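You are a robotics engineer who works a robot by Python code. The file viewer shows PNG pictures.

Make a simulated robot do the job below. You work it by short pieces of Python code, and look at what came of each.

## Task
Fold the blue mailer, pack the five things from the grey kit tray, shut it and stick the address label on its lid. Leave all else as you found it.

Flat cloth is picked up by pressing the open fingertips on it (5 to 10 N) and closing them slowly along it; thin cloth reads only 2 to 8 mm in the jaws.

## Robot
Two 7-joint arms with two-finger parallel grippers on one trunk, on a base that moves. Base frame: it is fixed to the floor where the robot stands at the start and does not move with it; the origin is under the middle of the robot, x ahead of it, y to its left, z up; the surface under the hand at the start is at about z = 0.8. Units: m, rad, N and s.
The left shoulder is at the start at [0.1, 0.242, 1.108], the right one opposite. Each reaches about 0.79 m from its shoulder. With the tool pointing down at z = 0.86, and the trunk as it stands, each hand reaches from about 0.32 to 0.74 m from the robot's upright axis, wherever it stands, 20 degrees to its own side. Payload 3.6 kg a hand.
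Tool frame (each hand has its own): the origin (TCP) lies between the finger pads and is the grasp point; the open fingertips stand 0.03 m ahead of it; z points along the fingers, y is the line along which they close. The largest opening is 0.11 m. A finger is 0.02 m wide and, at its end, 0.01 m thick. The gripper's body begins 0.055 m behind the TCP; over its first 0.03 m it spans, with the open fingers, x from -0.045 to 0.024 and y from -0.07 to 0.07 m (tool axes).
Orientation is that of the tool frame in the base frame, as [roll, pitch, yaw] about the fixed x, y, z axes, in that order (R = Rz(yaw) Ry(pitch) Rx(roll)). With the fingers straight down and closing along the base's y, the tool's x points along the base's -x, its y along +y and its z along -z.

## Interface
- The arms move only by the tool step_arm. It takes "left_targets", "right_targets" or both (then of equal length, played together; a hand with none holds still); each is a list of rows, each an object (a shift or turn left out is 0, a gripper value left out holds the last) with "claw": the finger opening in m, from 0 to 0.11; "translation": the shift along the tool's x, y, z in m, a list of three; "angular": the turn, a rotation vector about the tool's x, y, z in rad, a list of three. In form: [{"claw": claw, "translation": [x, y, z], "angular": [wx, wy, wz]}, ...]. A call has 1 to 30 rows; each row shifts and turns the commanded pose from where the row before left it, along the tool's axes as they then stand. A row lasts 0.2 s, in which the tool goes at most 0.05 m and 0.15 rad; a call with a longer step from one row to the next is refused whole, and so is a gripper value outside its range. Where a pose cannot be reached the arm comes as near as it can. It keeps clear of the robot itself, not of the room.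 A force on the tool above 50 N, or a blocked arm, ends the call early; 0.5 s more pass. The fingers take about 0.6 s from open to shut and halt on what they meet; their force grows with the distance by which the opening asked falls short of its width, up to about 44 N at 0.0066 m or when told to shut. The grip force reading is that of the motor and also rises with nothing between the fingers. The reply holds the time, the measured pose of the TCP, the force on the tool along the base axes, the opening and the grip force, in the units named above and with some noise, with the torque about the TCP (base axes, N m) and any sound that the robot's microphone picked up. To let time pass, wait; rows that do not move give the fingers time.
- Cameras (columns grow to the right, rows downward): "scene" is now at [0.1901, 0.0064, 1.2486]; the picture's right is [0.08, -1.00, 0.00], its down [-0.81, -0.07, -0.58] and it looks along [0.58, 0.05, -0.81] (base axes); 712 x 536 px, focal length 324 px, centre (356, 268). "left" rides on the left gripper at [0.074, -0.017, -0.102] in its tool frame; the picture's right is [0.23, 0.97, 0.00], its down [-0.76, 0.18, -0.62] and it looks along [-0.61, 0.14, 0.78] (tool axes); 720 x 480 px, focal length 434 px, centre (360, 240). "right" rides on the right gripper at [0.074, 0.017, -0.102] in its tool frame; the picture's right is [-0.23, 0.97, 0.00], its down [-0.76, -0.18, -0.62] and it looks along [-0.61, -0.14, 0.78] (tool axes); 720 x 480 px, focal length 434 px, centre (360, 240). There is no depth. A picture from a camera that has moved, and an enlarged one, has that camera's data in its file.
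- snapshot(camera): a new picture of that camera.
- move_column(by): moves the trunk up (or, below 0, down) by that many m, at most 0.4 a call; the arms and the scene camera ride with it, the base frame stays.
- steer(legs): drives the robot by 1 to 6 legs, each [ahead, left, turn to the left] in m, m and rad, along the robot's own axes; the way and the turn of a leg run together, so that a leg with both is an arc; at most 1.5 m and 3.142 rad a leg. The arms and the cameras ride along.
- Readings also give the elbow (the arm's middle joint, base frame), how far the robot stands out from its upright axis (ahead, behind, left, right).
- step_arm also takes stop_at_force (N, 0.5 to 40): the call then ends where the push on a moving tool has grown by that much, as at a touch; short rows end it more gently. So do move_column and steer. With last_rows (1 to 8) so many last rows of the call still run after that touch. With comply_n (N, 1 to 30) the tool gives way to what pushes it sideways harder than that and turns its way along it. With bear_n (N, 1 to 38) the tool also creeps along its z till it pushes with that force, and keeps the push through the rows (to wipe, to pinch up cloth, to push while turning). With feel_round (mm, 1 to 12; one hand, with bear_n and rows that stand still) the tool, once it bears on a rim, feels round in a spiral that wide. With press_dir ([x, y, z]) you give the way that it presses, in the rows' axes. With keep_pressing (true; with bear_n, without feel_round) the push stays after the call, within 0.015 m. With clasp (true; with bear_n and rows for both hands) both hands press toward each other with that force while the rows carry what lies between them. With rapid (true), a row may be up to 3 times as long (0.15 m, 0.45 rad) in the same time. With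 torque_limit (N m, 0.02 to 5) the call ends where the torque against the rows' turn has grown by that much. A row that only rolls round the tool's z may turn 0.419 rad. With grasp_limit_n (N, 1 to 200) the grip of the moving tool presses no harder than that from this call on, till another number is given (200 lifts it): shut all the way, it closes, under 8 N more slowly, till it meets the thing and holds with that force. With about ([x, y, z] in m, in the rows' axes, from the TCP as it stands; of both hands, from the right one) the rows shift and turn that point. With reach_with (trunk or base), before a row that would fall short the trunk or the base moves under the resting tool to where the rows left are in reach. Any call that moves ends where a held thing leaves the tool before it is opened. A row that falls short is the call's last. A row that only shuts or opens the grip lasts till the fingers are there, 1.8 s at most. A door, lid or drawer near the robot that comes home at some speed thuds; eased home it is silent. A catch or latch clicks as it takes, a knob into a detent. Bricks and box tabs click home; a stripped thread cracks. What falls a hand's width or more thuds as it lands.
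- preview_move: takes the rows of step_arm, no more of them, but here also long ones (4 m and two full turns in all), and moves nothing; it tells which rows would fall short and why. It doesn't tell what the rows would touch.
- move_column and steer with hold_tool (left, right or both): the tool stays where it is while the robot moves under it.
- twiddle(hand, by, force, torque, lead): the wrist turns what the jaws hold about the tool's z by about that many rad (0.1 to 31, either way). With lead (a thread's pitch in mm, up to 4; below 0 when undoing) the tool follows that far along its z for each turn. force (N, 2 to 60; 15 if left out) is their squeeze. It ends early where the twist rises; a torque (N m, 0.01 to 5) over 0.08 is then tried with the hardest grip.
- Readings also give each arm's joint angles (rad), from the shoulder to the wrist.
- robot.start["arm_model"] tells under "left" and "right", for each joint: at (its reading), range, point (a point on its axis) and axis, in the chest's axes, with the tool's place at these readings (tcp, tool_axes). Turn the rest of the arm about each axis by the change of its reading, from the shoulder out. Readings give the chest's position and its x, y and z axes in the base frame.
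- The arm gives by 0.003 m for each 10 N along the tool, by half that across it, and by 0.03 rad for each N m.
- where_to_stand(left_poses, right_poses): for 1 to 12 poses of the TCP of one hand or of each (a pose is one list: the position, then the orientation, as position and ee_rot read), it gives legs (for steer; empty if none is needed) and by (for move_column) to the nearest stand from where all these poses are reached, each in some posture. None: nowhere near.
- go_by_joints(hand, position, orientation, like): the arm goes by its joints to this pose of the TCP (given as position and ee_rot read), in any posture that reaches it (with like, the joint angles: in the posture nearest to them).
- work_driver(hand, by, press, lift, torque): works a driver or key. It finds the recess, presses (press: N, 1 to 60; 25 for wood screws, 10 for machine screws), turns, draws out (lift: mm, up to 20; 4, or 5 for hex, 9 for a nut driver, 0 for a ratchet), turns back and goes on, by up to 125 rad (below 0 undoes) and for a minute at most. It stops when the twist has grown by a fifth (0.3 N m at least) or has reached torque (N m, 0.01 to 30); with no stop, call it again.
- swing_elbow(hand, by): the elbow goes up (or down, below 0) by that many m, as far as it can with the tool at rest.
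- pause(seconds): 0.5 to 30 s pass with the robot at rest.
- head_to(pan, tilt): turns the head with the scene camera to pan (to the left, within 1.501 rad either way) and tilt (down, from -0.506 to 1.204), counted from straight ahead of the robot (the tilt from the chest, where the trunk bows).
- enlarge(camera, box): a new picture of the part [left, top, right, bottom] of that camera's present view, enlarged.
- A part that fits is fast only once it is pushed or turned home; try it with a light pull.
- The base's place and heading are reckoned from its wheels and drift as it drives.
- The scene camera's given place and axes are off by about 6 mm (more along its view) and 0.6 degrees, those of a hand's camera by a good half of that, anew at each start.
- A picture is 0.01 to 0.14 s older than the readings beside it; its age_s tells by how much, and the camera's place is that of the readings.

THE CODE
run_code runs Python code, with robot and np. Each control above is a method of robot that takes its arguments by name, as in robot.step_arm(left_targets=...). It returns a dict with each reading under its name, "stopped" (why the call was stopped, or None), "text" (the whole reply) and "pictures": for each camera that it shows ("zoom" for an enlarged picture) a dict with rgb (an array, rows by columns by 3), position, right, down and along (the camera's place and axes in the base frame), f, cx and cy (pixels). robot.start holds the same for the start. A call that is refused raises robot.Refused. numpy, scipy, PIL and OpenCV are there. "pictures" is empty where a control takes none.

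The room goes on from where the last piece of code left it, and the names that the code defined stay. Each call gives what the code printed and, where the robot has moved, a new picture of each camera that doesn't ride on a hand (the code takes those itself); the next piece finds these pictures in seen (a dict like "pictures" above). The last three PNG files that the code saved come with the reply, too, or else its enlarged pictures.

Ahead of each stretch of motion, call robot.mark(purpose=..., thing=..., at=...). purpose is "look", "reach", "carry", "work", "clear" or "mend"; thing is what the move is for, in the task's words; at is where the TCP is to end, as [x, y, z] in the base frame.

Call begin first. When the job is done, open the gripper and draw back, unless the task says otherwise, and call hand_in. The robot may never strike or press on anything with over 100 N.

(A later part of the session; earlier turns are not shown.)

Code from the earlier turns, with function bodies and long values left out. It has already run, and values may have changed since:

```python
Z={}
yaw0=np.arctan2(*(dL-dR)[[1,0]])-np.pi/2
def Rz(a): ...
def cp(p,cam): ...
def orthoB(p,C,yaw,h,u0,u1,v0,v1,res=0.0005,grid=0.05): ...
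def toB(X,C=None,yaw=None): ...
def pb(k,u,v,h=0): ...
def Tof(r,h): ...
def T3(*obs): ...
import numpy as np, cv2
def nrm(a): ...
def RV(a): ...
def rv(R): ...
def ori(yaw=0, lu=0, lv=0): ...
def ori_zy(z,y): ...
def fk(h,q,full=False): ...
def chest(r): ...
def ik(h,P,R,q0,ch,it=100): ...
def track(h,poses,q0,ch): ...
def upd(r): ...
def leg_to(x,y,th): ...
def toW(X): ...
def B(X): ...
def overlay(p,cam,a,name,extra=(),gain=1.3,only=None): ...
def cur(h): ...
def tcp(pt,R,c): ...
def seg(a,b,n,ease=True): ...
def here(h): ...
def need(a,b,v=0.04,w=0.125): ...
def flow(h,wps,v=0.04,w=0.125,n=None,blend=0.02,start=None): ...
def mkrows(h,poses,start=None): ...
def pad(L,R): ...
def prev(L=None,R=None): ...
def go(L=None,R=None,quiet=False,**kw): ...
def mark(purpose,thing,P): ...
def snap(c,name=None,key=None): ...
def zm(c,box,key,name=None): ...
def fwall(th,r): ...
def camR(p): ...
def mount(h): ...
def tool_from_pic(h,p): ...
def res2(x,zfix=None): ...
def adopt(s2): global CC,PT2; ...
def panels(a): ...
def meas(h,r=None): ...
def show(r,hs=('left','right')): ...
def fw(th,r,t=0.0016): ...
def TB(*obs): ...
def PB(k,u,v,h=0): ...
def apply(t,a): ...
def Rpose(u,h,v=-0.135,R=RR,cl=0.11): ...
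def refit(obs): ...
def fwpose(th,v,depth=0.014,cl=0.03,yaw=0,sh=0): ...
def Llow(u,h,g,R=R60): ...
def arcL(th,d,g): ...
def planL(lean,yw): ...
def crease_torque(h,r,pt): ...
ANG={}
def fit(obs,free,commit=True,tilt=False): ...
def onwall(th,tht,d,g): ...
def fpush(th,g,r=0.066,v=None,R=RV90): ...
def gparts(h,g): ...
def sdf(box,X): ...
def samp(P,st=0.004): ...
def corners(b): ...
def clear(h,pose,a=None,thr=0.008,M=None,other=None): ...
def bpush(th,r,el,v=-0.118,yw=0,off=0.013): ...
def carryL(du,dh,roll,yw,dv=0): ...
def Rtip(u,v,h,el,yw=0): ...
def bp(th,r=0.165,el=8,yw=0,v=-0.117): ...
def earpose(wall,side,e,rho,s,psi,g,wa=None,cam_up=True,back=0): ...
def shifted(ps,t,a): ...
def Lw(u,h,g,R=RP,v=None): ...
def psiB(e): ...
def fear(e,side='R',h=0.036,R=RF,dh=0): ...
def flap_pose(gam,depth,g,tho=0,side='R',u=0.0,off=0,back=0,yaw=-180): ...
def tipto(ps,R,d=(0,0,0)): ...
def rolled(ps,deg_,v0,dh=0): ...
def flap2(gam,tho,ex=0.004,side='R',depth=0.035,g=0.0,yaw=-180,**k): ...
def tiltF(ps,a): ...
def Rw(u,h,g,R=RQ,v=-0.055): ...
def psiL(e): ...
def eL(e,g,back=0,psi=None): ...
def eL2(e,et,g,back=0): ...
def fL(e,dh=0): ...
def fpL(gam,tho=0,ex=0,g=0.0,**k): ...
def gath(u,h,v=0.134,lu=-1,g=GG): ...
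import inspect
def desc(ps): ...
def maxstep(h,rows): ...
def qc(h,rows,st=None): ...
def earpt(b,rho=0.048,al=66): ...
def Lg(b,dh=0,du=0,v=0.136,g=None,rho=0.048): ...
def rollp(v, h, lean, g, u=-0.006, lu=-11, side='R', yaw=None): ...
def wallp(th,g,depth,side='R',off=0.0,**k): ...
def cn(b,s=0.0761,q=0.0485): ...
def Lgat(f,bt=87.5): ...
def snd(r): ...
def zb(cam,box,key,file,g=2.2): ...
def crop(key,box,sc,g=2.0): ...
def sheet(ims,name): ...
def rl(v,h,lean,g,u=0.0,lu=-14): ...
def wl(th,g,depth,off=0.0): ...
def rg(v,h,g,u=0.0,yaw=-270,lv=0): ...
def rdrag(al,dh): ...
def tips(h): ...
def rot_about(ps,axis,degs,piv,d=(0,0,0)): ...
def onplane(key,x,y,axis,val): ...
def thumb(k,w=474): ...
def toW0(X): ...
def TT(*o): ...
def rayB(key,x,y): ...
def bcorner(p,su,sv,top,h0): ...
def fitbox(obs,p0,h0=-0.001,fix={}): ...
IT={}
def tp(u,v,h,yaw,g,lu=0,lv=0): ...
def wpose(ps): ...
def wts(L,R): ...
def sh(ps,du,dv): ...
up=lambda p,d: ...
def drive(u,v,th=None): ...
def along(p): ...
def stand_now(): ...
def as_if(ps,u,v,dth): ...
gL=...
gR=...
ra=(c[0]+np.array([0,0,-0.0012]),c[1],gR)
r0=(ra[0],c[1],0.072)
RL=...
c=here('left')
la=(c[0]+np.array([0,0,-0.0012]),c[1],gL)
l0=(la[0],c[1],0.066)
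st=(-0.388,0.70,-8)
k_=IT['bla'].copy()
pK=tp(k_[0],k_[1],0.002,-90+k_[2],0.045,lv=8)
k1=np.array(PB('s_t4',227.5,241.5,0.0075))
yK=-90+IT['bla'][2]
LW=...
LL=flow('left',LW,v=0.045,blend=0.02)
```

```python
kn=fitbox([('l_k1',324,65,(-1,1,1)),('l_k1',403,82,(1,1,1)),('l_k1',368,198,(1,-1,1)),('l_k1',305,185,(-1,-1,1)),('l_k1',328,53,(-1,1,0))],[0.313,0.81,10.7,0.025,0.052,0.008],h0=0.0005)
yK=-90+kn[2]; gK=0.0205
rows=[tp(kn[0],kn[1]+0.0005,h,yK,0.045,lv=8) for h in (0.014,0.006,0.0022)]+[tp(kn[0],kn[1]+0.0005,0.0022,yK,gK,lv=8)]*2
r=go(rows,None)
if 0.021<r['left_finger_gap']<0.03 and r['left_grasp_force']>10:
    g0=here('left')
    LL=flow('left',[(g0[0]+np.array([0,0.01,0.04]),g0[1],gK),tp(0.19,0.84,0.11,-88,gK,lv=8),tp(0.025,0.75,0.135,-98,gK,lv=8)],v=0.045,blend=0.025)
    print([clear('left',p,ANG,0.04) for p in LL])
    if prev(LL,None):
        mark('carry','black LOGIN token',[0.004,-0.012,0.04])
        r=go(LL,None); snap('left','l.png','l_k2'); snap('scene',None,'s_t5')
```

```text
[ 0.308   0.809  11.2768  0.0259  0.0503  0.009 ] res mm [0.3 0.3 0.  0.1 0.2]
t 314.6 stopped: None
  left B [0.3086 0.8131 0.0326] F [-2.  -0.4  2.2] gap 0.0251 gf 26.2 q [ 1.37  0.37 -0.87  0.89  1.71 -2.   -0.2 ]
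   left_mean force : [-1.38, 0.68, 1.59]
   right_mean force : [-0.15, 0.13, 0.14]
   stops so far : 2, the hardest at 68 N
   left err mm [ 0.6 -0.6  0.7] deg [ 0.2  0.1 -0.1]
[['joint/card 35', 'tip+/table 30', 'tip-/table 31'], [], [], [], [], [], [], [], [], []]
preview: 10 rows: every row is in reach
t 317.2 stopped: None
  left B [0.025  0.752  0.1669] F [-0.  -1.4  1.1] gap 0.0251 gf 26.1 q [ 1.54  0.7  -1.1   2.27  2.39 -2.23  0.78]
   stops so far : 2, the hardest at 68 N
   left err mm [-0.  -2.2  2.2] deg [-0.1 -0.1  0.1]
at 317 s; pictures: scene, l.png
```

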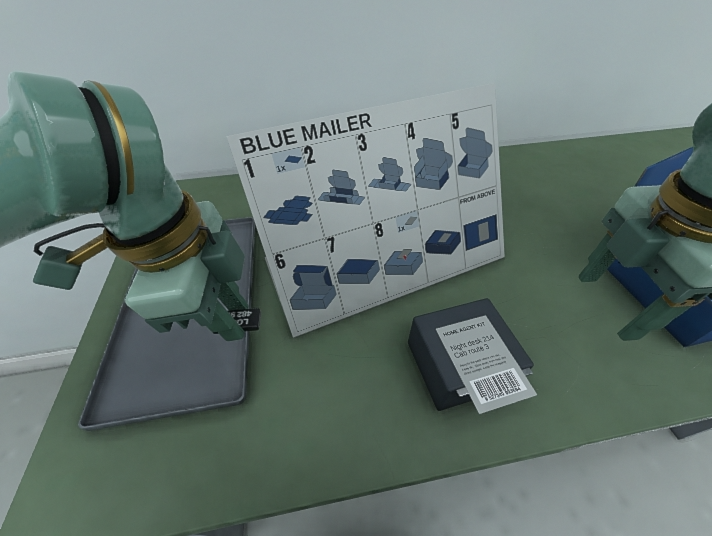

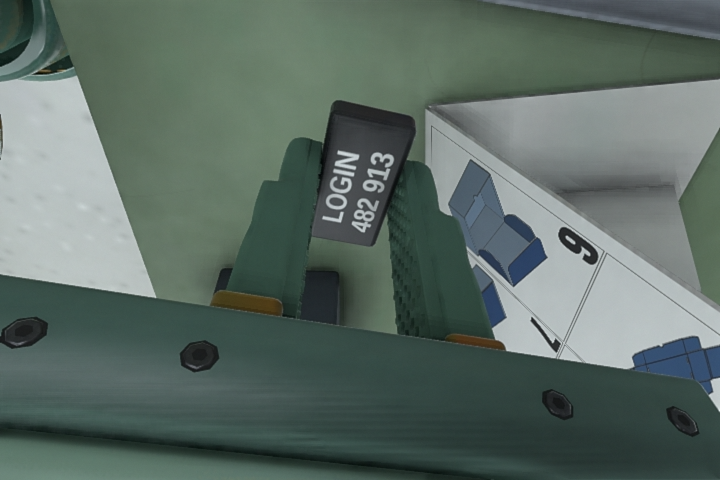

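```python
print('tray corner shift',np.round(np.array(PB('s_t5',80,425,0.011))-np.array(PB('s_t4',84,420,0.011)),4))
def lidframe(psi,Bd=None):
    Bd=ANG['B'] if Bd is None else Bd
    b=np.radians(Bd); H=np.array([0.0816+0.0815*np.cos(b),0,0.0815*np.sin(b)]); p=np.radians(psi)
    return H,np.array([-np.sin(p),0,np.cos(p)]),np.array([-np.cos(p),0,-np.sin(p)])
def frame(z,x):
    z=z/np.linalg.norm(z); x=x-z*(x@z); x/=np.linalg.norm(x); return np.column_stack([x,np.cross(z,x),z])
def wingp(side,psi,om,g,s=0.104,w=0.036,lam=24,camout=True,back=0.0,Bd=None):
    sg=1 if side=='L' else -1; H,es,n=lidframe(psi,Bd); o=np.radians(om); l=np.radians(lam)
    ew=np.array([0,sg,0])*np.cos(o)+n*np.sin(o)
    z=-(es*np.cos(l)+ew*np.sin(l)); x=(ew*np.cos(l)-es*np.sin(l))*(1 if camout else -1)
    tip=H+np.array([0,sg*0.1124,0])+es*s+ew*w
    return (tip-(0.03+back)*z,frame(z,x),g)
def tuckp(psi,tau,g,v=0.0,d=0.04,camleft=True,back=0.0,off=0.0,Bd=None):
    H,es,n=lidframe(psi,Bd); t=np.radians(tau); et=es*np.cos(t)+n*np.sin(t); nt=-es*np.sin(t)+n*np.cos(t)
    tip=H+es*0.158+et*d+np.array([0,v,0])-nt*off
    return (tip+(0.03+back)*et,frame(-et,np.array([0,1.0 if camleft else -1.0,0])),g)
def angs(psi,om=0,tau=0): return dict(ANG,lid=psi+(90-ANG['B']),wL=om,wR=om,tuck=tau)
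psi0=-(90-ANG['B'])+ANG['lid']; print('psi0',psi0)
pn=panels(angs(40,90,30)); H,es,n=lidframe(40); print(np.round(pn['lid'][1],4),np.round(H+0.158*es,4),np.round(pn['wL'][5],4),np.round(H+0.125*es+0.073*n,4),np.round(pn['tuck'][2],4),np.round(tuckp(40,30,0,d=0.077,back=-0.03)[0],4))
seq=[(psi0,0),(psi0,30),(psi0,60),(psi0,90),(10,92),(25,92),(42,92)]
for psi,om in seq:
    a=wingp('L',psi,om,0.003); b=wingp('R',psi,om,0.003,camout=False,lam=28)
    print(psi,om,[c for c in clear('left',a,angs(psi,om),0.015,other=b) if 'wL' not in c],[c for c in clear('right',b,angs(psi,om),0.015) if 'wR' not in c])
for st in ((-0.53,0.0,0),(-0.50,0.0,0)):
    Lp=flow('left',[as_if(tp(0.004,-0.012,0.1,-90,0.02,lv=8),*st),as_if(tp(0.004,-0.012,0.01,-90,0.02,lv=8),*st),as_if(tp(0.004,0.0,0.12,-90,0.02,lv=8),*st)],v=0.15,w=0.4)+[as_if(wingp('L',psi0,0,0.03,back=0.06),*st)]+[as_if(wingp('L',p,o,0.003),*st) for p,o in seq]
    Rp_=[as_if(tp(0.0,-0.25,0.2,y,0.03),*st) for y in (-230,-190,-150,-110)]; Rp_=Rp_+[Rp_[-1]]*(len(Lp)-len(Rp_)-8)+[as_if(wingp('R',psi0,0,0.03,back=0.06,camout=False,lam=28),*st)]+[as_if(wingp('R',p,o,0.003,camout=False,lam=28),*st) for p,o in seq]
    print(st,len(Lp),len(Rp_)); prev(Lp,Rp_)
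```

```text
tray corner shift [-0.0053  0.0018 -0.    ]
psi0 -5.178117720035438
[-0.0142  0.1124  0.2026] [-0.014   0.      0.2023] [-0.0487  0.1124  0.1307] [-0.0487  0.      0.1301] [-0.0862  0.0955  0.2288] [-0.0864  0.      0.2287]
-5.178117720035438 0 [] []
-5.178117720035438 30 [] []
-5.178117720035438 60 [] []
-5.178117720035438 90 [] []
10 92 [] []
25 92 [] []
42 92 [] []
(-0.53, 0.0, 0) 11 12
preview: 12 rows: right hand would fall short: row 12 (row 12: joint 3, 5 at its end (1 is at the shoulder); short by 0.025 m and 0.192 rad; another posture of the arm reaches the last pose; with reach_with the robot looks for a place from which the rows are in reach)
(-0.5, 0.0, 0) 11 12
preview: 12 rows: left hand would fall short: row 11, 12 (row 11: joint 4 at its end (1 is at the shoulder); short by 0.008 m and 0.052 rad; the last pose is in reach with the trunk moved by 0.05 m; with reach_with the robot looks for a place from which the rows are in reach)
right hand would fall short: row 12 (row 12: joint 3, 5 at its end (1 is at the shoulder); short by 0.024 m and 0.175 rad; another posture of the arm reaches the last pose; with reach_with the robot looks for a place from which the rows are in reach)
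at 317 s; pictures: scene
```

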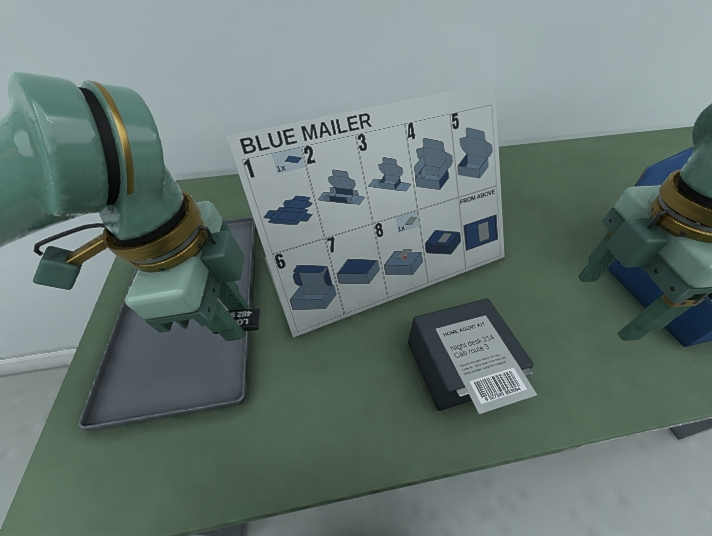

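```python
def cradle(psi,tau,d=0.045,s=0.125,v=0.0,camleft=True,Bd=None,dg=0.0):
    H,es,n=lidframe(psi,Bd); t=np.radians(tau); et=es*np.cos(t)+n*np.sin(t); nt=-es*np.sin(t)+n*np.cos(t)
    A=H+es*0.158+et*d-nt*0.0015; Bp=H+es*s-n*0.0015
    y=Bp-A; g=np.linalg.norm(y); y/=g; z=np.array([y[2],0,-y[0]])
    M=(A+Bp)/2+np.array([0,v,0])
    return (M-0.03*z,frame(z,np.array([0,1.0 if camleft else -1.0,0])),g+dg)
for a in ((38,35),(42,60),(50,90),(58,104),(66,104)): print(a,desc(cradle(*a)))
seq=[(psi0,0),(psi0,30),(psi0,60),(psi0,90),(10,92),(25,92),(33,92),(40,92)]
for st in ((-0.53,0.0,0),(-0.56,0.0,0),(-0.56,0.04,0),(-0.56,-0.04,0)):
    Lp=[as_if(tp(0.004,-0.012,0.1,-90,0.02,lv=8),*st),as_if(tp(0.004,-0.012,0.01,-90,0.02,lv=8),*st),as_if(tp(0.004,0.0,0.12,-90,0.02,lv=8),*st),as_if(tp(0.0,0.15,0.22,-90,0.02,lv=8),*st)]+[as_if(wingp('L',psi0,0,0.03,back=0.05,lam=21),*st)]+[as_if(wingp('L',p,o,0.003,lam=21),*st) for p,o in seq]
    Rp_=[as_if(tp(0.0,-0.25,0.2,y,0.03),*st) for y in (-230,-190,-150,-110)]+[as_if(wingp('R',psi0,0,0.03,back=0.05,camout=False,lam=21),*st)]+[as_if(wingp('R',p,o,0.003,camout=False,lam=21),*st) for p,o in seq]
    print(st,len(Lp),len(Rp_)); prev(Lp,Rp_)
print(clear('right',wingp('R',psi0,0,0.003,camout=False,lam=21),angs(psi0,0),0.03),clear('right',wingp('R',psi0,90,0.003,camout=False,lam=21),angs(psi0,90),0.03))
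```

```text
(38, 35) P=[-0.0045  0.      0.2261] z=[-0.526  0.    -0.85 ] y=[ 0.85   0.    -0.526] c=0.07537846027510213
(42, 60) P=[-0.022   0.      0.2122] z=[-0.226  0.    -0.974] y=[ 0.974  0.    -0.226] c=0.06931017201310034
(50, 90) P=[-0.0424  0.      0.1852] z=[ 0.232  0.    -0.973] y=[ 0.973 -0.     0.232] c=0.05790077719685635
(58, 104) P=[-0.055   0.      0.1616] z=[ 0.509  0.    -0.86 ] y=[ 0.86  -0.     0.509] c=0.05126528863224872
(66, 104) P=[-0.0648  0.      0.1409] z=[ 0.624  0.    -0.781] y=[ 0.781 -0.     0.624] c=0.05126528863224872
(-0.53, 0.0, 0) 13 13
preview: 13 rows: right hand would fall short: row 13 (row 13: joint 3, 5 at its end (1 is at the shoulder); short by 0.006 m and 0.035 rad; another posture of the arm reaches the last pose; with reach_with the robot looks for a place from which the rows are in reach)
(-0.56, 0.0, 0) 13 13
preview: 13 rows: right hand would fall short: row 13 (row 13: joint 3, 5 at its end (1 is at the shoulder); short by 0.005 m and 0.035 rad; another posture of the arm reaches the last pose; with reach_with the robot looks for a place from which the rows are in reach)
(-0.56, 0.04, 0) 13 13
preview: 13 rows: right hand would fall short: row 13 (row 13: joint 5 at its end (1 is at the shoulder); short by 0.015 m and 0.105 rad; another posture of the arm reaches the last pose; with reach_with the robot looks for a place from which the rows are in reach)
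(-0.56, -0.04, 0) 13 13
preview: 13 rows: every row is in reach
['tip+/lid 27', 'tip-/lid 27', 'cam/tuck 17', 'tip+/wR 2', 'fing+/wR 2', 'tip-/wR 1', 'fing-/wR 1'] ['tip+/lid 27', 'tip-/lid 27', 'cam/tuck 18', 'tip+/wR 1', 'fing+/wR 1', 'tip-/wR 2', 'fing-/wR 2']
at 317 s; pictures: scene
```

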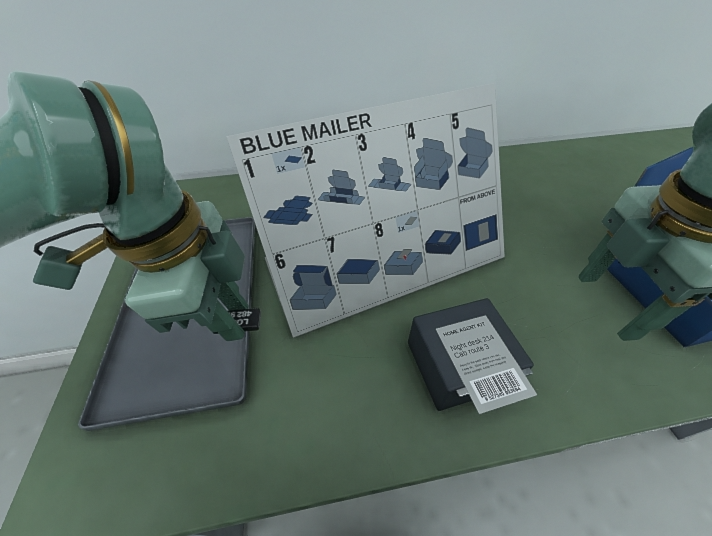

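```python
def wL_(psi,om,g,**k): return wingp('L',psi,om,g,**dict(dict(lam=17,w=0.040),**k))
def wR_(psi,om,g,**k): return wingp('R',psi,om,g,**dict(dict(lam=17,w=0.040,camout=False),**k))
for psi,om in seq:
    print(psi,om,[c for c in clear('left',wL_(psi,om,0.003),angs(psi,om),0.02,other=wR_(psi,om,0.003)) if 'wL' not in c],[c for c in clear('right',wR_(psi,om,0.003),angs(psi,om),0.02) if 'wR' not in c])
def holdL(h=0.0835,g=0.06,u=-0.025): return tp(u,0.1265,h,-90,g,lv=28)
for st in ((-0.55,-0.03,0),):
  for cl_ in (False,True):
    Lp=[as_if(tp(0.0,0.15,0.22,-90,0.02,lv=8),*st)]*3+[as_if(wL_(psi0,0,0.03,back=0.05),*st)]+[as_if(wL_(p,o,0.003),*st) for p,o in ((psi0,45),(psi0,90),(20,92),(42,92))]+[as_if(wL_(42,92,0.02,back=0.06),*st),as_if(up(holdL(),0.08),*st),as_if(holdL(),*st)]
    Rp_=[as_if(tp(0.0,-0.25,0.2,y,0.03),*st) for y in (-220,-170,-120)]+[as_if(wR_(psi0,0,0.03,back=0.05),*st)]+[as_if(wR_(p,o,0.003),*st) for p,o in ((psi0,45),(psi0,90),(20,92),(42,92))]+[as_if(wR_(42,92,0.02,back=0.10),*st)]
    Rp_+=[as_if(p,*st) for p in (tuckp(42,0,0.02,back=0.05,camleft=cl_),tuckp(42,0,0.003,camleft=cl_),tuckp(38,30,0.003,camleft=cl_),tuckp(36,50,0.003,camleft=cl_),tuckp(36,62,0.003,camleft=cl_),cradle(42,60,camleft=cl_),cradle(66,104,camleft=cl_))]
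    print(st,cl_,len(Lp),len(Rp_))
    try: prev(Lp,Rp_)
    except Exception as e: print(e)
for ps_,ta in ((42,0),(42,60),(66,104),(90,92)): print(clear('left',holdL(),angs(ps_,90,ta),0.02,other=cradle(min(ps_,66),max(ta,60),camleft=False)))
```

```text
-5.178117720035438 0 [] ['cam/tuck 11']
-5.178117720035438 30 [] ['cam/tuck 12']
-5.178117720035438 60 [] ['cam/tuck 15']
-5.178117720035438 90 ['motor/tuck 18'] ['cam/tuck 14']
10 92 ['motor/tuck 17'] ['cam/tuck 14']
25 92 ['motor/tuck 17'] ['cam/tuck 14']
33 92 ['motor/tuck 17'] ['cam/tuck 14']
40 92 ['motor/tuck 17'] ['cam/tuck 14']
(-0.55, -0.03, 0) False 11 16
preview: 16 rows: left hand would fall short: row 9, 10 (row 9: joint 4 at its end (1 is at the shoulder); short by 0.03 m and 0.0 rad; another posture of the arm reaches the last pose; with reach_with the robot looks for a place from which the rows are in reach)
right hand would fall short: row 9, 12, 13, 14, 15 (row 9: joint 4 at its end (1 is at the shoulder); short by 0.006 m and 0.0 rad; another posture of the arm reaches the last pose; with reach_with the robot looks for a place from which the rows are in reach)
(-0.55, -0.03, 0) True 11 16
preview: 16 rows: left hand would fall short: row 9, 10 (row 9: joint 4 at its end (1 is at the shoulder); short by 0.03 m and 0.0 rad; another posture of the arm reaches the last pose; with reach_with the robot looks for a place from which the rows are in reach)
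right hand would fall short: row 9, 13, 14, 15 (row 9: joint 4 at its end (1 is at the shoulder); short by 0.006 m and 0.0 rad; another posture of the arm reaches the last pose; with reach_with the robot looks for a place from which the rows are in reach)
['tip-/F 14', 'tip-/FL 8', 'tip+/BL 12', 'motor/lid 11', 'tip+/wL 5', 'motor/wL 11', 'tip+/oL 2', 'tip-/oL 2', 'tip+/iL 5', 'tip-/iL 5']
['tip-/F 14', 'tip-/FL 8', 'tip+/BL 12', 'motor/lid 11', 'motor/tuck 18', 'tip+/wL 5', 'motor/wL 11', 'tip+/oL 2', 'tip-/oL 2', 'tip+/iL 5', 'tip-/iL 5']
['tip-/F 14', 'tip-/FL 8', 'tip+/BL 12', 'tip+/lid 16', 'tip-/tuck 11', 'tip+/wL 5', 'tip-/wL 5', 'tip+/oL 2', 'tip-/oL 2', 'tip+/iL 5', 'tip-/iL 5']
['tip-/F 14', 'tip-/FL 8', 'tip+/BL 12', 'tip+/lid 9', 'tip-/lid 9', 'tip-/tuck 13', 'tip+/wL 9', 'tip-/wL 9', 'tip+/oL 2', 'tip-/oL 2', 'tip+/iL 5', 'tip-/iL 5']
at 317 s; pictures: scene
```

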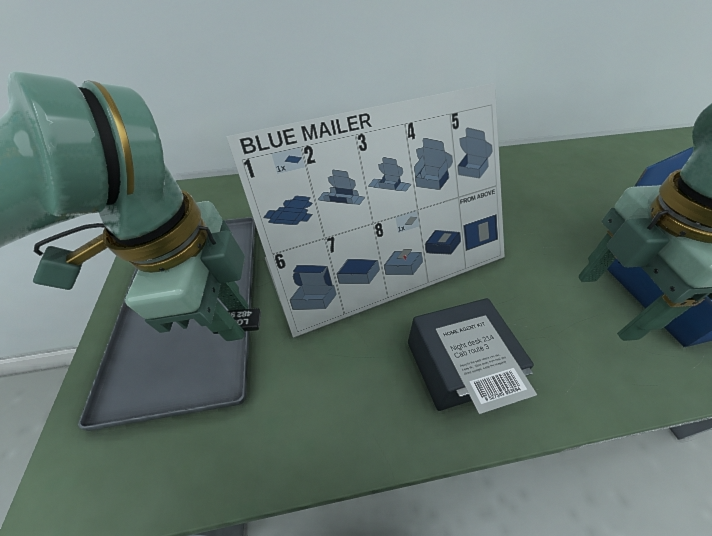

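```python
mark('carry','black LOGIN token',[0.004,-0.012,0.04])
r=drive(-0.545,-0.035)
print(desc(here('left')),desc(here('right')))
snap('scene',None,'s_b5'); snap('left','l.png','l_b5'); overlay(Z['s_b5'],'scene',ANG,'os.png')
```

```text
drive [-0.084 -0.738  0.134] stopped None [-0.544 -0.021 -0.003] -0.239 []
P=[-0.1474  0.0878  0.1651] z=[ 0.021 -0.143 -0.99 ] y=[ 1.    -0.003  0.021] c=0.0205 P=[-0.1626 -0.3501  0.1642] z=[-0.003  0.001 -1.   ] y=[-1.     0.014  0.003] c=0.072
at 322 s; pictures: scene, l.png, os.png
```

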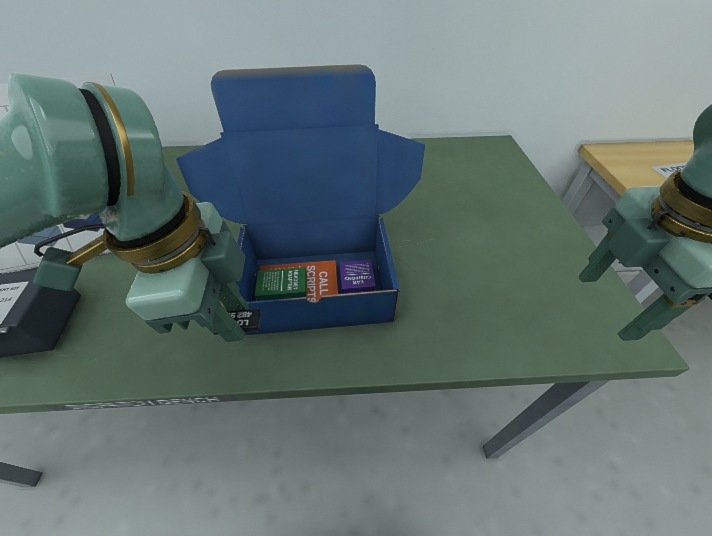

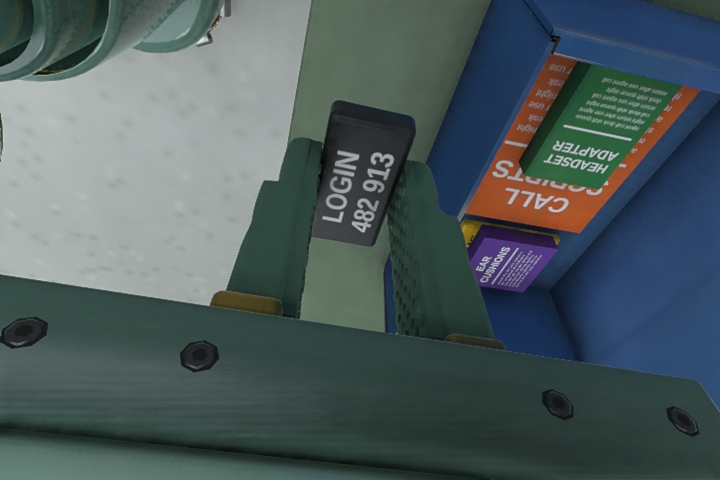

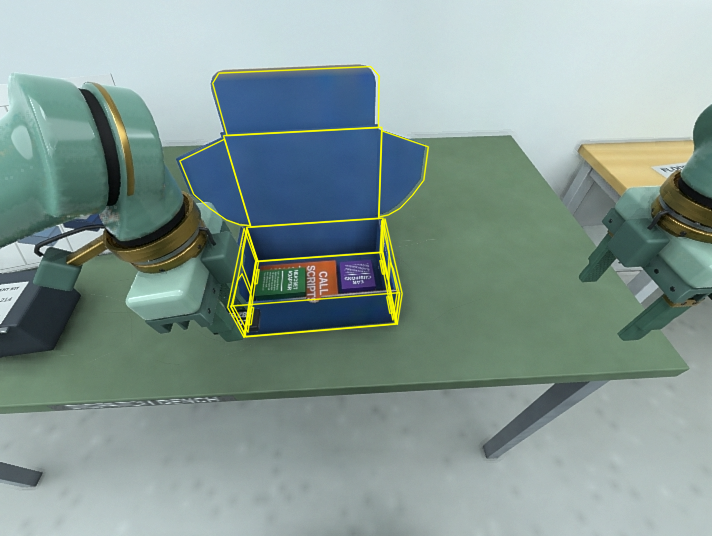

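```python
zb('scene',[220,195,420,345],'zb5','z1.png',1.7); zb('scene',[165,50,435,235],'zb6','z2.png',1.3)
```

```text
at 322 s; pictures: z1.png, z2.png
```

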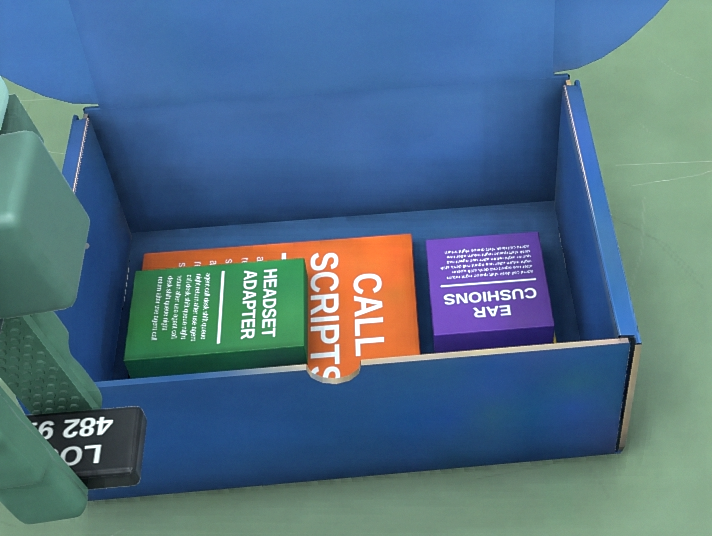

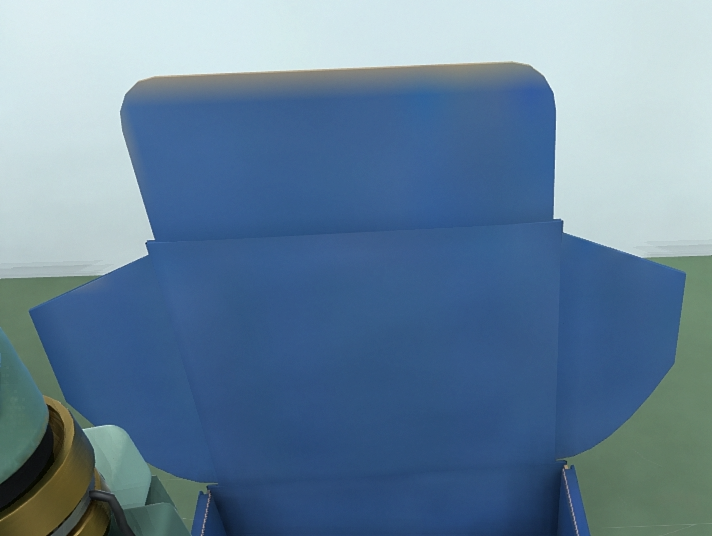

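```python
obs=[('zb6',146,241,'lid',1),('zb6',563,219,'lid',2),('zb6',29,311,'wL',5),('zb6',685,273,'wR',5),('zb6',676,361,'wR',4),('zb5',85,108,'B',1),('zb5',570,74,'B',2),('zb5',630,341,'F',2),('zb5',617,452,'F',3),('l_b5',553,42,'F',1)]
f=fit(obs,['F','B','lid'],commit=True)
print('green right edge',PB('zb5',306,345,0.026),'purple left',PB('zb5',434,335,0.023),'booklet right',PB('zb5',413,250,0.0075))
psi0=-(90-ANG['B'])+ANG['lid']
LL=flow('left',[tp(-0.01,-0.005,0.12,-90,gK,lv=8),tp(0.004,-0.011,0.07,-90,gK,lv=8),tp(0.004,-0.011,0.019,-90,gK,lv=8)],v=0.04,blend=0.02)+[tp(0.004,-0.011,0.012,-90,gK,lv=8),tp(0.004,-0.011,0.0085,-90,gK,lv=8)]
Rpre=wR_(psi0,0,0.03,back=0.075)
Rmid=(np.array([-0.06,-0.30,0.235]),ori(-180,0,-5),0.072)
RL=[(p[0],p[1],0.072) for p in flow('right',[Rmid],v=0.04,w=0.14)]
print(len(LL),len(RL),maxstep('right',RL),[clear('left',(p[0],p[1],0.026),ANG,0.012,other=RL[min(i,len(RL)-1)]) for i,p in enumerate(LL)])
if prev(LL,RL):
    mark('carry','black LOGIN token',LL[-1][0])
    r=go(LL,RL); snap('left','l.png','l_k3')
```

```text
{'x': 3.1, 'y': 3.0, 'yaw': 0.4, 'F': 90.7, 'B': 84.3, 'lid': 0.3} res px [4.2 2.8 4.6 1.3 3.3 1.8 0.9 1.  1.2 0.9]
green right edge [-0.0251  0.0187  0.026 ] purple left [-0.0232 -0.0412  0.023 ] booklet right [ 0.0459 -0.0344  0.0075]
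10 13 [0.012 0.138] [[], [], [], [], [], [], [], [], ['tip+/base 11', 'tip-/base 11'], ['tip+/base 7', 'tip-/base 7', 'tip+/table 9', 'tip-/table 9']]
preview: 13 rows: every row is in reach
t 325.0 stopped: None
  left B [ 0.0049 -0.0079  0.0389] F [-0.1 -0.5  2.8] gap 0.0251 gf 25.9 q [ 1.25  0.22 -1.    1.44  1.8  -2.18  0.22]
  right B [-0.0603 -0.3008  0.2348] F [-0.4  0.5  0.2] gap 0.0719 gf 0.1 q [ 2.12  0.92 -1.61  1.8  -1.96  2.05  0.17]
   stops so far : 2, the hardest at 68 N
   left err mm [ 0.9 -1.   0.7] deg [ 0.2 -0.1 -0.1]
   right err mm [-0.3 -0.8 -0.2] deg [-0.1 -0.1 -0.1]
at 325 s; pictures: scene, l.png
```

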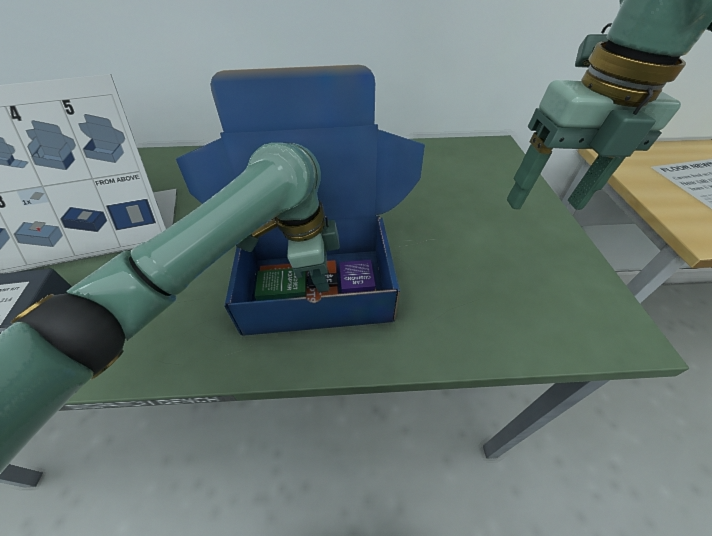

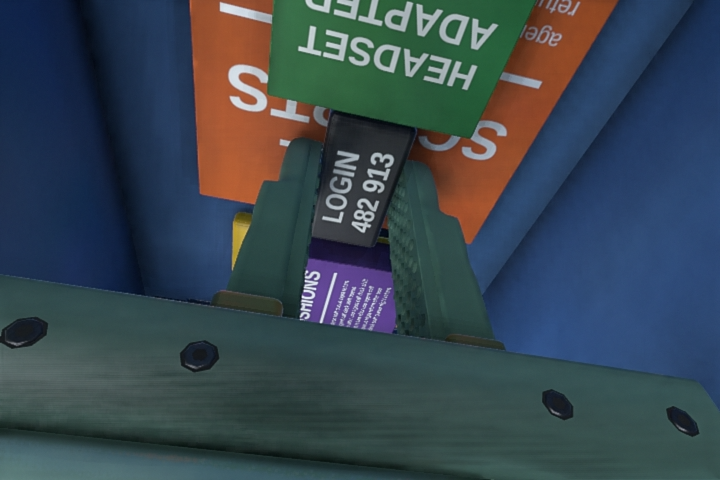

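```python
c=here('left'); l0=(c[0]+np.array([0,0,0.0005]),c[1],0.034)
Lpre=wL_(psi0,0,0.034,back=0.052); Rpre=wR_(psi0,0,0.034,back=0.052)
print(desc(Lpre),desc(Rpre))
LL=[l0,l0]+flow('left',[tp(0.0,-0.005,0.10,-90,0.034,lv=8),tp(0.015,0.15,0.225,-90,0.034,lv=14),tp(0.07,0.17,0.252,-90,0.034,lv=17,lu=3),Lpre],v=0.045,blend=0.02,start=l0)
RL=qc('right',flow('right',[(np.array([0.05,-0.215,0.295]),ori(-112,3,-14),0.045),Rpre],v=0.04,w=0.125,blend=0.02))
A0=angs(psi0,0)
print(len(LL),len(RL),maxstep('left',LL),maxstep('right',RL))
print([clear('left',p,A0,0.018) for p in LL]); print([clear('right',p,A0,0.018) for p in RL])
if prev(LL,RL):
    mark('reach','lid wings of the mailer',wL_(psi0,0,0.003)[0])
    r=go(LL,RL); snap('left','l.png','l_w1'); snap('right','r.png','r_w1'); snap('scene',None,'s_w1')
    zb('scene',[220,215,420,345],'zb7','z1.png',1.6)
```

```text
P=[0.1072 0.1764 0.2627] z=[-0.092 -0.292 -0.952] y=[ 0.995  0.    -0.096] c=0.034 P=[ 0.1072 -0.1764  0.2627] z=[-0.092  0.292 -0.952] y=[ 0.995 -0.    -0.096] c=0.034
12 15 [0.045 0.042] [0.021 0.117]
[['tip+/base 8', 'tip-/base 8', 'body/F 17', 'body/B 18', 'body/lid 17', 'tip+/table 10', 'tip-/table 10'], ['tip+/base 8', 'tip-/base 8', 'body/F 17', 'body/B 18', 'body/lid 17', 'tip+/table 10', 'tip-/table 10'], [], [], [], [], [], [], [], [], [], []]
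[[], [], [], [], [], [], [], [], [], [], [], [], [], [], []]
preview: 15 rows: every row is in reach
t 328.6 stopped: None
  left B [0.1096 0.1735 0.2632] F [-0.5 -0.2 -0.2] gap 0.0339 gf 0.1 q [ 1.86  0.38 -1.05  0.73  2.52 -2.53 -0.09]
  right B [ 0.1049 -0.1781  0.2634] F [ 0.9 -0.9  0.4] gap 0.034 gf 0.1 q [ 2.06  0.08 -1.78  0.4  -1.74  2.18 -1.99]
   stops so far : 2, the hardest at 68 N
   left err mm [ 2.4 -2.8  0.5] deg [ 0.1 -0.1  0.1]
   right err mm [-2.3 -1.8  0.7] deg [0.1 0.1 0.1]
at 329 s; pictures: scene, l.png, r.png, z1.png
```

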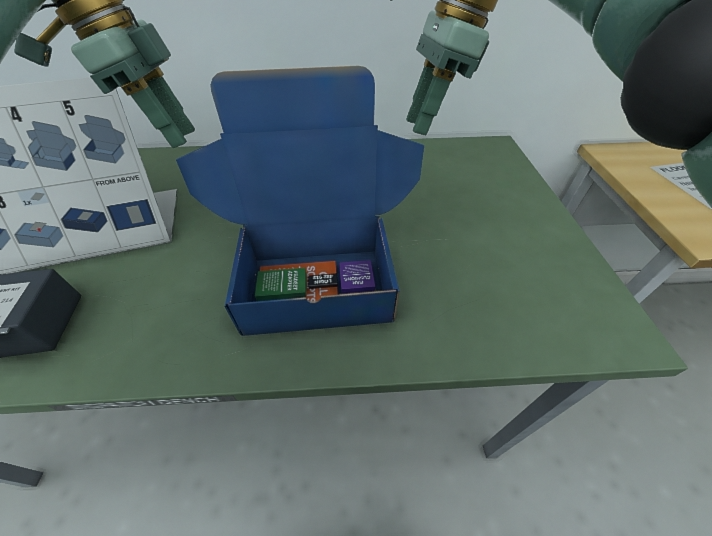

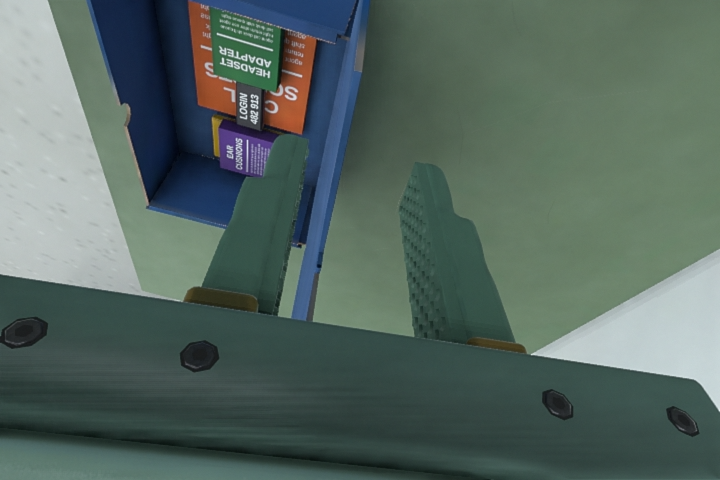

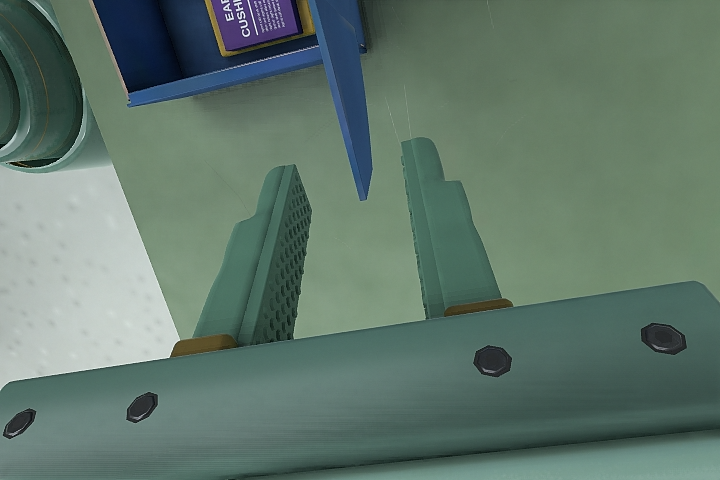

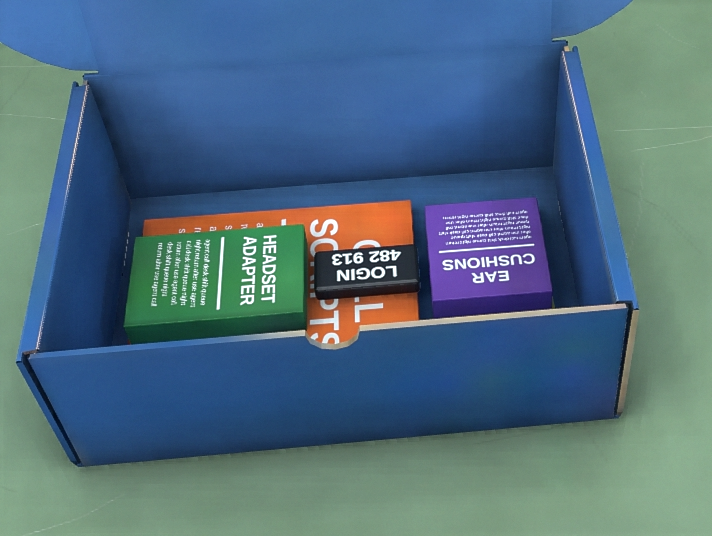

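```python
overlay(Z['l_w1'],'left',A0,'ol.png',only=['wL','lid','tuck','F','oR','oL']); overlay(Z['r_w1'],'right',A0,'or.png',only=['wR','lid','tuck','F','oR'])
zb('left',[250,0,430,120],'zl10','z1.png',1.6)
```

```text
at 329 s; pictures: ol.png, or.png, z1.png
```

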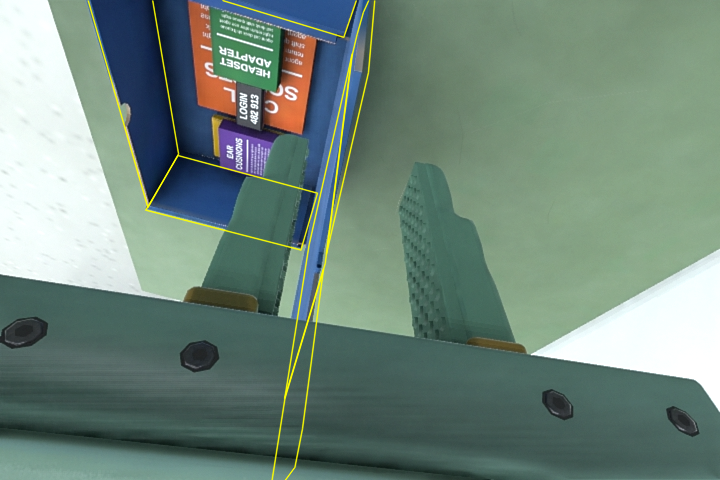

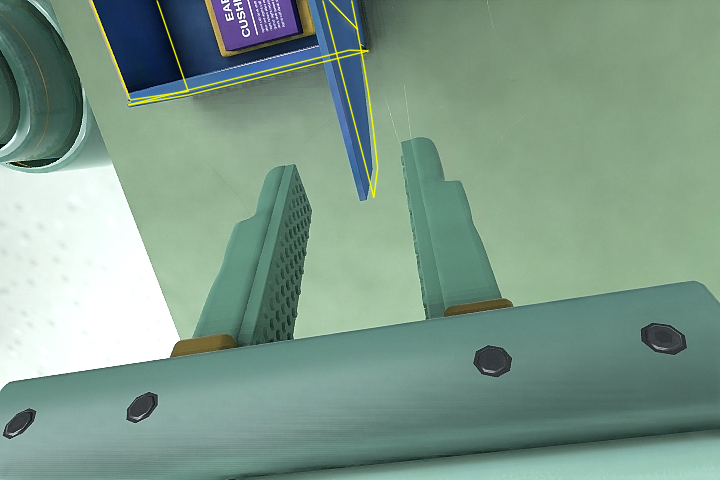

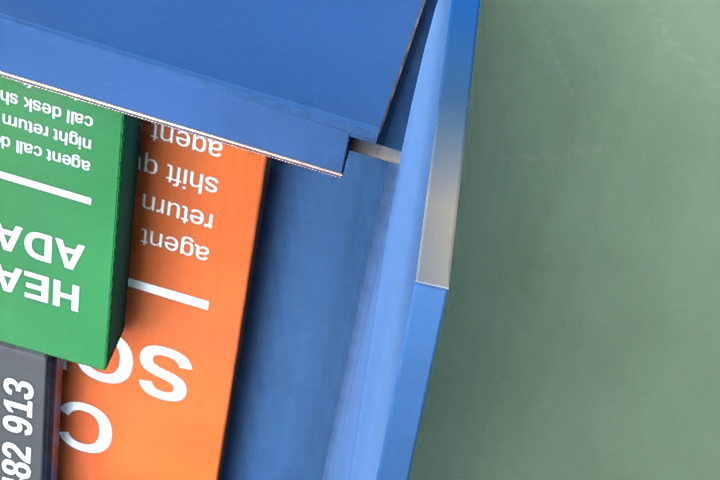

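```python
obs=[('zl10',433,286,'wL',5),('r_w1',364,199,'wR',5),('l_w1',318,268,'lid',1),('l_w1',149,203,'F',2),('r_w1',128,92,'F',2),('zb7',630,306,'F',2),('zb7',31,355,'F',1),('zb7',80,465,'F',0),('zb7',617,416,'F',3),('zb7',85,75,'B',1),('zb7',570,41,'B',2),('zb6',29,311,'wL',5),('zb6',685,273,'wR',5)]
f=fit(obs,['F','B','lid'],commit=True)
psi0=-(90-ANG['B'])+ANG['lid']; print('psi0',psi0)
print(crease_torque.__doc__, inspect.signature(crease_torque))
# per-hand bias seen at the hover pose
bL=np.array([0.0018,-0.002,0]); bR=np.array([-0.0018,-0.0012,0])
def off(ps,b): return (ps[0]-b,ps[1],ps[2])
LL=[off(wL_(psi0,0,0.034,back=b),bL) for b in (0.035,0.015,0.003)]+[off(wL_(psi0,0,0.02),bL)]+[off(wL_(psi0,0,0.008),bL)]
RL=[off(wR_(psi0,0,0.034,back=b),bR) for b in (0.035,0.015,0.003)]+[off(wR_(psi0,0,0.02),bR)]+[off(wR_(psi0,0,0.008),bR)]
print(clear('right',RL[-1],angs(psi0),0.015))
r=go(LL,RL); snap('left','l.png','l_w2'); snap('right','r.png','r_w2')
```

```text
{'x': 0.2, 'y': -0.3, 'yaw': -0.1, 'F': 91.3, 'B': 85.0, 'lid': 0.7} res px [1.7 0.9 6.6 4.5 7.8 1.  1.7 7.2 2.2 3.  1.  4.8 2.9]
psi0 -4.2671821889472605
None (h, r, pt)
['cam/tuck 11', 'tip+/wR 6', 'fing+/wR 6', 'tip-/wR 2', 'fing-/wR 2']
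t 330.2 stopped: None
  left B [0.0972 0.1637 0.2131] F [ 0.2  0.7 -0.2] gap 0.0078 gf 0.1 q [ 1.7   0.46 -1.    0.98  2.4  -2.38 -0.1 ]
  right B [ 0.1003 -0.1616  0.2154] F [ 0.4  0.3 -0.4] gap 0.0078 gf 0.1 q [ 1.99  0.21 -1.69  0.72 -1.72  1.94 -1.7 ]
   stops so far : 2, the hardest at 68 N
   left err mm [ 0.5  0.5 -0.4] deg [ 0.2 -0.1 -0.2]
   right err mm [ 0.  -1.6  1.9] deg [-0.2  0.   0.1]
at 330 s; pictures: scene, l.png, r.png
```

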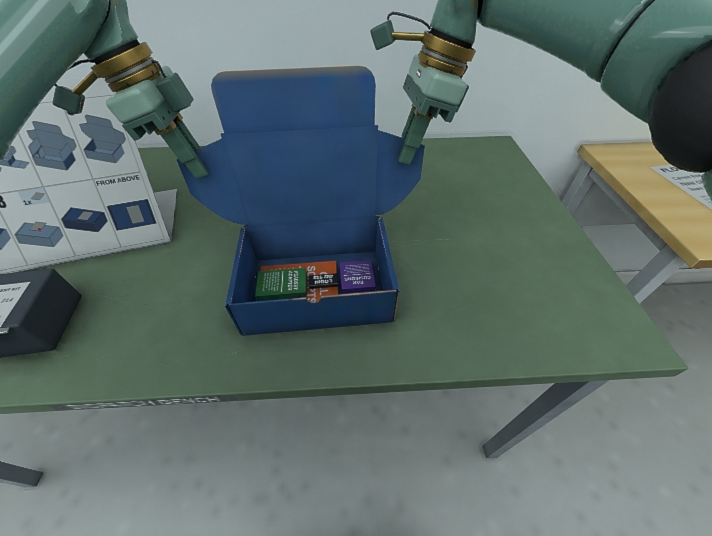

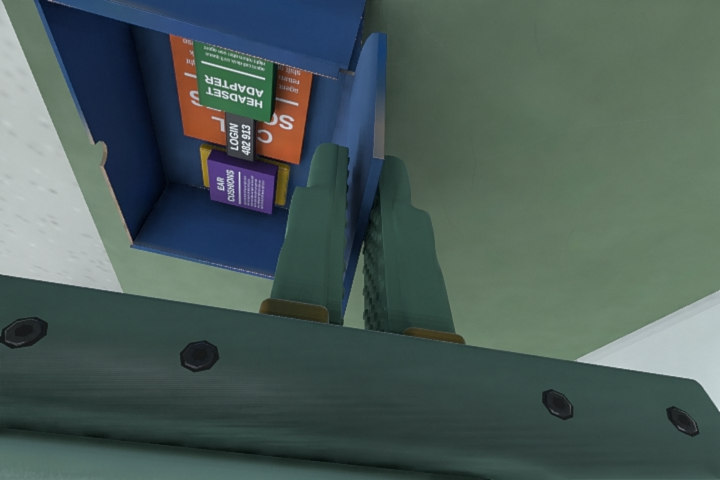

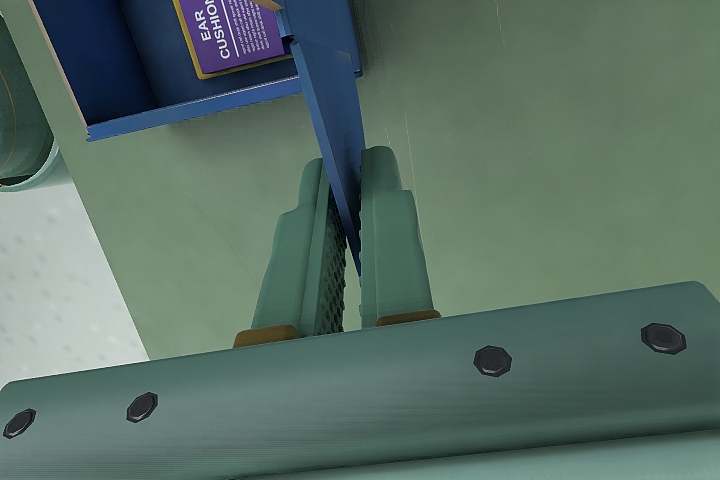

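```python
bL=np.array([0.0012,-0.0005,0]); bR=np.array([-0.0008,-0.0014,0.001])
oms=[0,0,3,9,17,25,33,41,49,57,65,73,81,88,93]
LL=[off(wL_(psi0,o,0.0),bL) for o in oms]; RL=[off(wR_(psi0,o,0.0),bR) for o in oms]
L2=[off(wL_(p,93,0.0),bL) for p in (2,10,18,26,34,42)]; R2=[off(wR_(p,93,0.0),bR) for p in (2,10,18,26,34,42)]
print(maxstep('left',LL+L2),maxstep('right',RL+R2))
if prev(LL+L2,RL+R2):
    mark('work','lid wings of the mailer (fold in)',LL[-1][0])
    r=go(LL,RL); print(r['left_torque'],r['right_torque'])
    snap('left','l.png','l_w3'); snap('right','r.png','r_w3'); snap('scene',None,'s_w3')
```

```text
[0.02 0.14] [0.02 0.14]
preview: 21 rows: every row is in reach
t 333.8 stopped: None
  left B [0.0483 0.1094 0.2171] F [ 0.7 -0.3 -0.8] gap 0.0021 gf 44.3 q [ 1.93  0.56 -1.46  1.56  2.16 -2.03  1.76]
  right B [ 0.0501 -0.1089  0.2175] F [ 1.9 -0.6  3.6] gap 0.0017 gf 44.0 q [ 2.05  0.27 -1.65  1.35 -2.11  1.84  0.51]
   stops so far : 2, the hardest at 68 N
   left err mm [-0.4 -1.  -0. ] deg [ 0.  -0.  -0.2]
   right err mm [-0.6 -0.5  1.4] deg [ 0.  -0.2  0.1]
[-0.03, -0.08, -0.04] [-0.05, -0.08, 0.1]
at 334 s; pictures: scene, l.png, r.png
```

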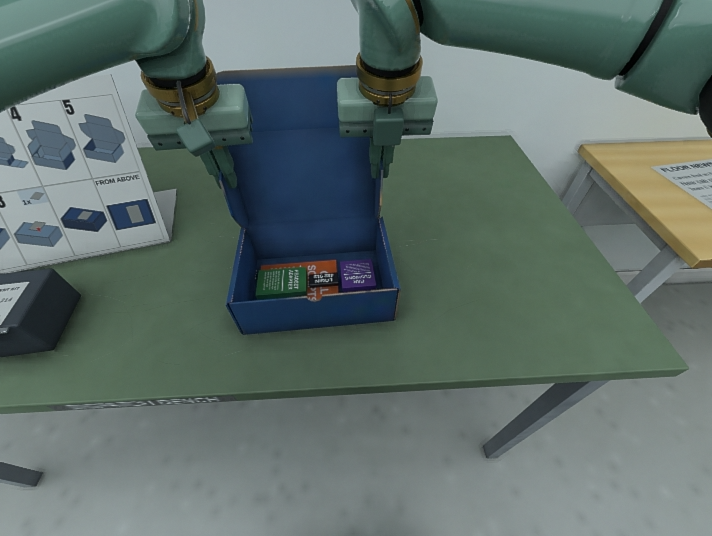

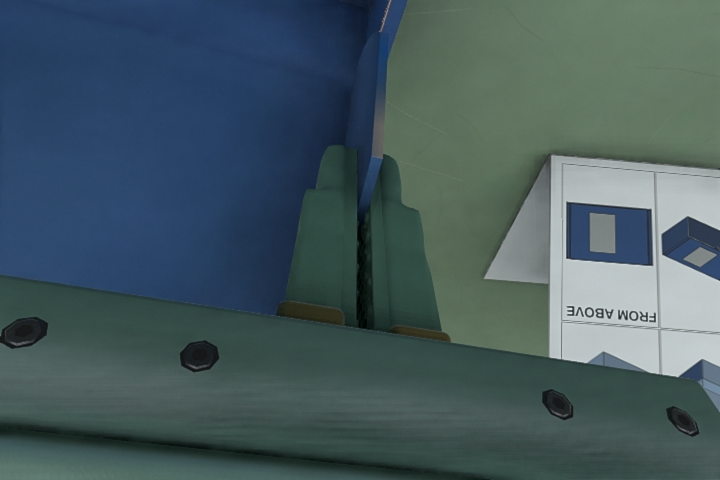

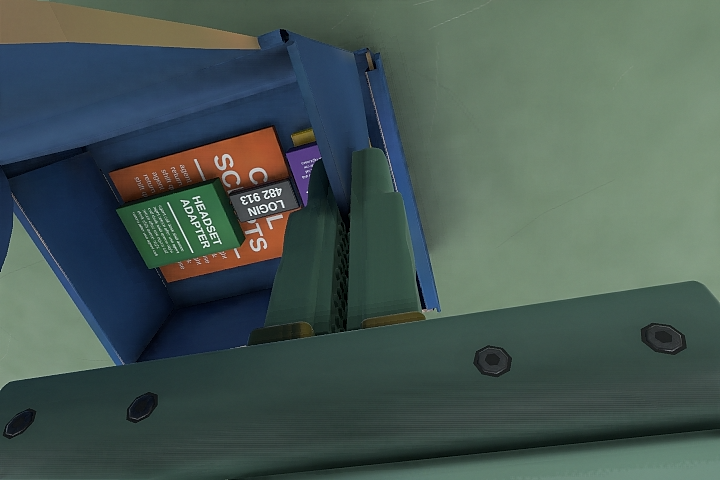

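```python
dn=np.array([0,0,0.0008])
ps_=[psi0+1.5,psi0+5,5,11,17,23,28]
LL=[off(wL_(p,93,0.0),bL+dn) for p in ps_]; RL=[off(wR_(p,93,0.0),bR+dn*0.5) for p in ps_]
mark('work','lid of the mailer (swing down, wings inside)',wL_(42,93,0)[0])
r=go(LL,RL); print(r['left_torque'],r['right_torque'])
snap('left','l.png','l_w4'); snap('right','r.png','r_w4'); zb('scene',[205,190,425,350],'zb8','z1.png',1.6)
```

```text
t 335.7 stopped: None
  left B [-0.0173  0.1116  0.1755] F [0.  0.8 2.2] gap 0.0021 gf 43.7 q [ 1.78  0.76 -1.53  2.28  1.44 -1.95  2.22]
  right B [-0.0155 -0.1094  0.1764] F [-1.3 -0.5  1.5] gap 0.0017 gf 43.7 q [ 2.08  0.43 -1.83  2.1  -2.74  1.7   1.3 ]
   stops so far : 2, the hardest at 68 N
   left err mm [0.6 1.3 0.9] deg [ 0.4 -0.  -0.2]
   right err mm [ 0.3 -1.   2.3] deg [ 0.2 -0.1  0.2]
[0.12, 0.08, -0.03] [0.0, -0.05, 0.07]
at 336 s; pictures: scene, l.png, r.png, z1.png
```

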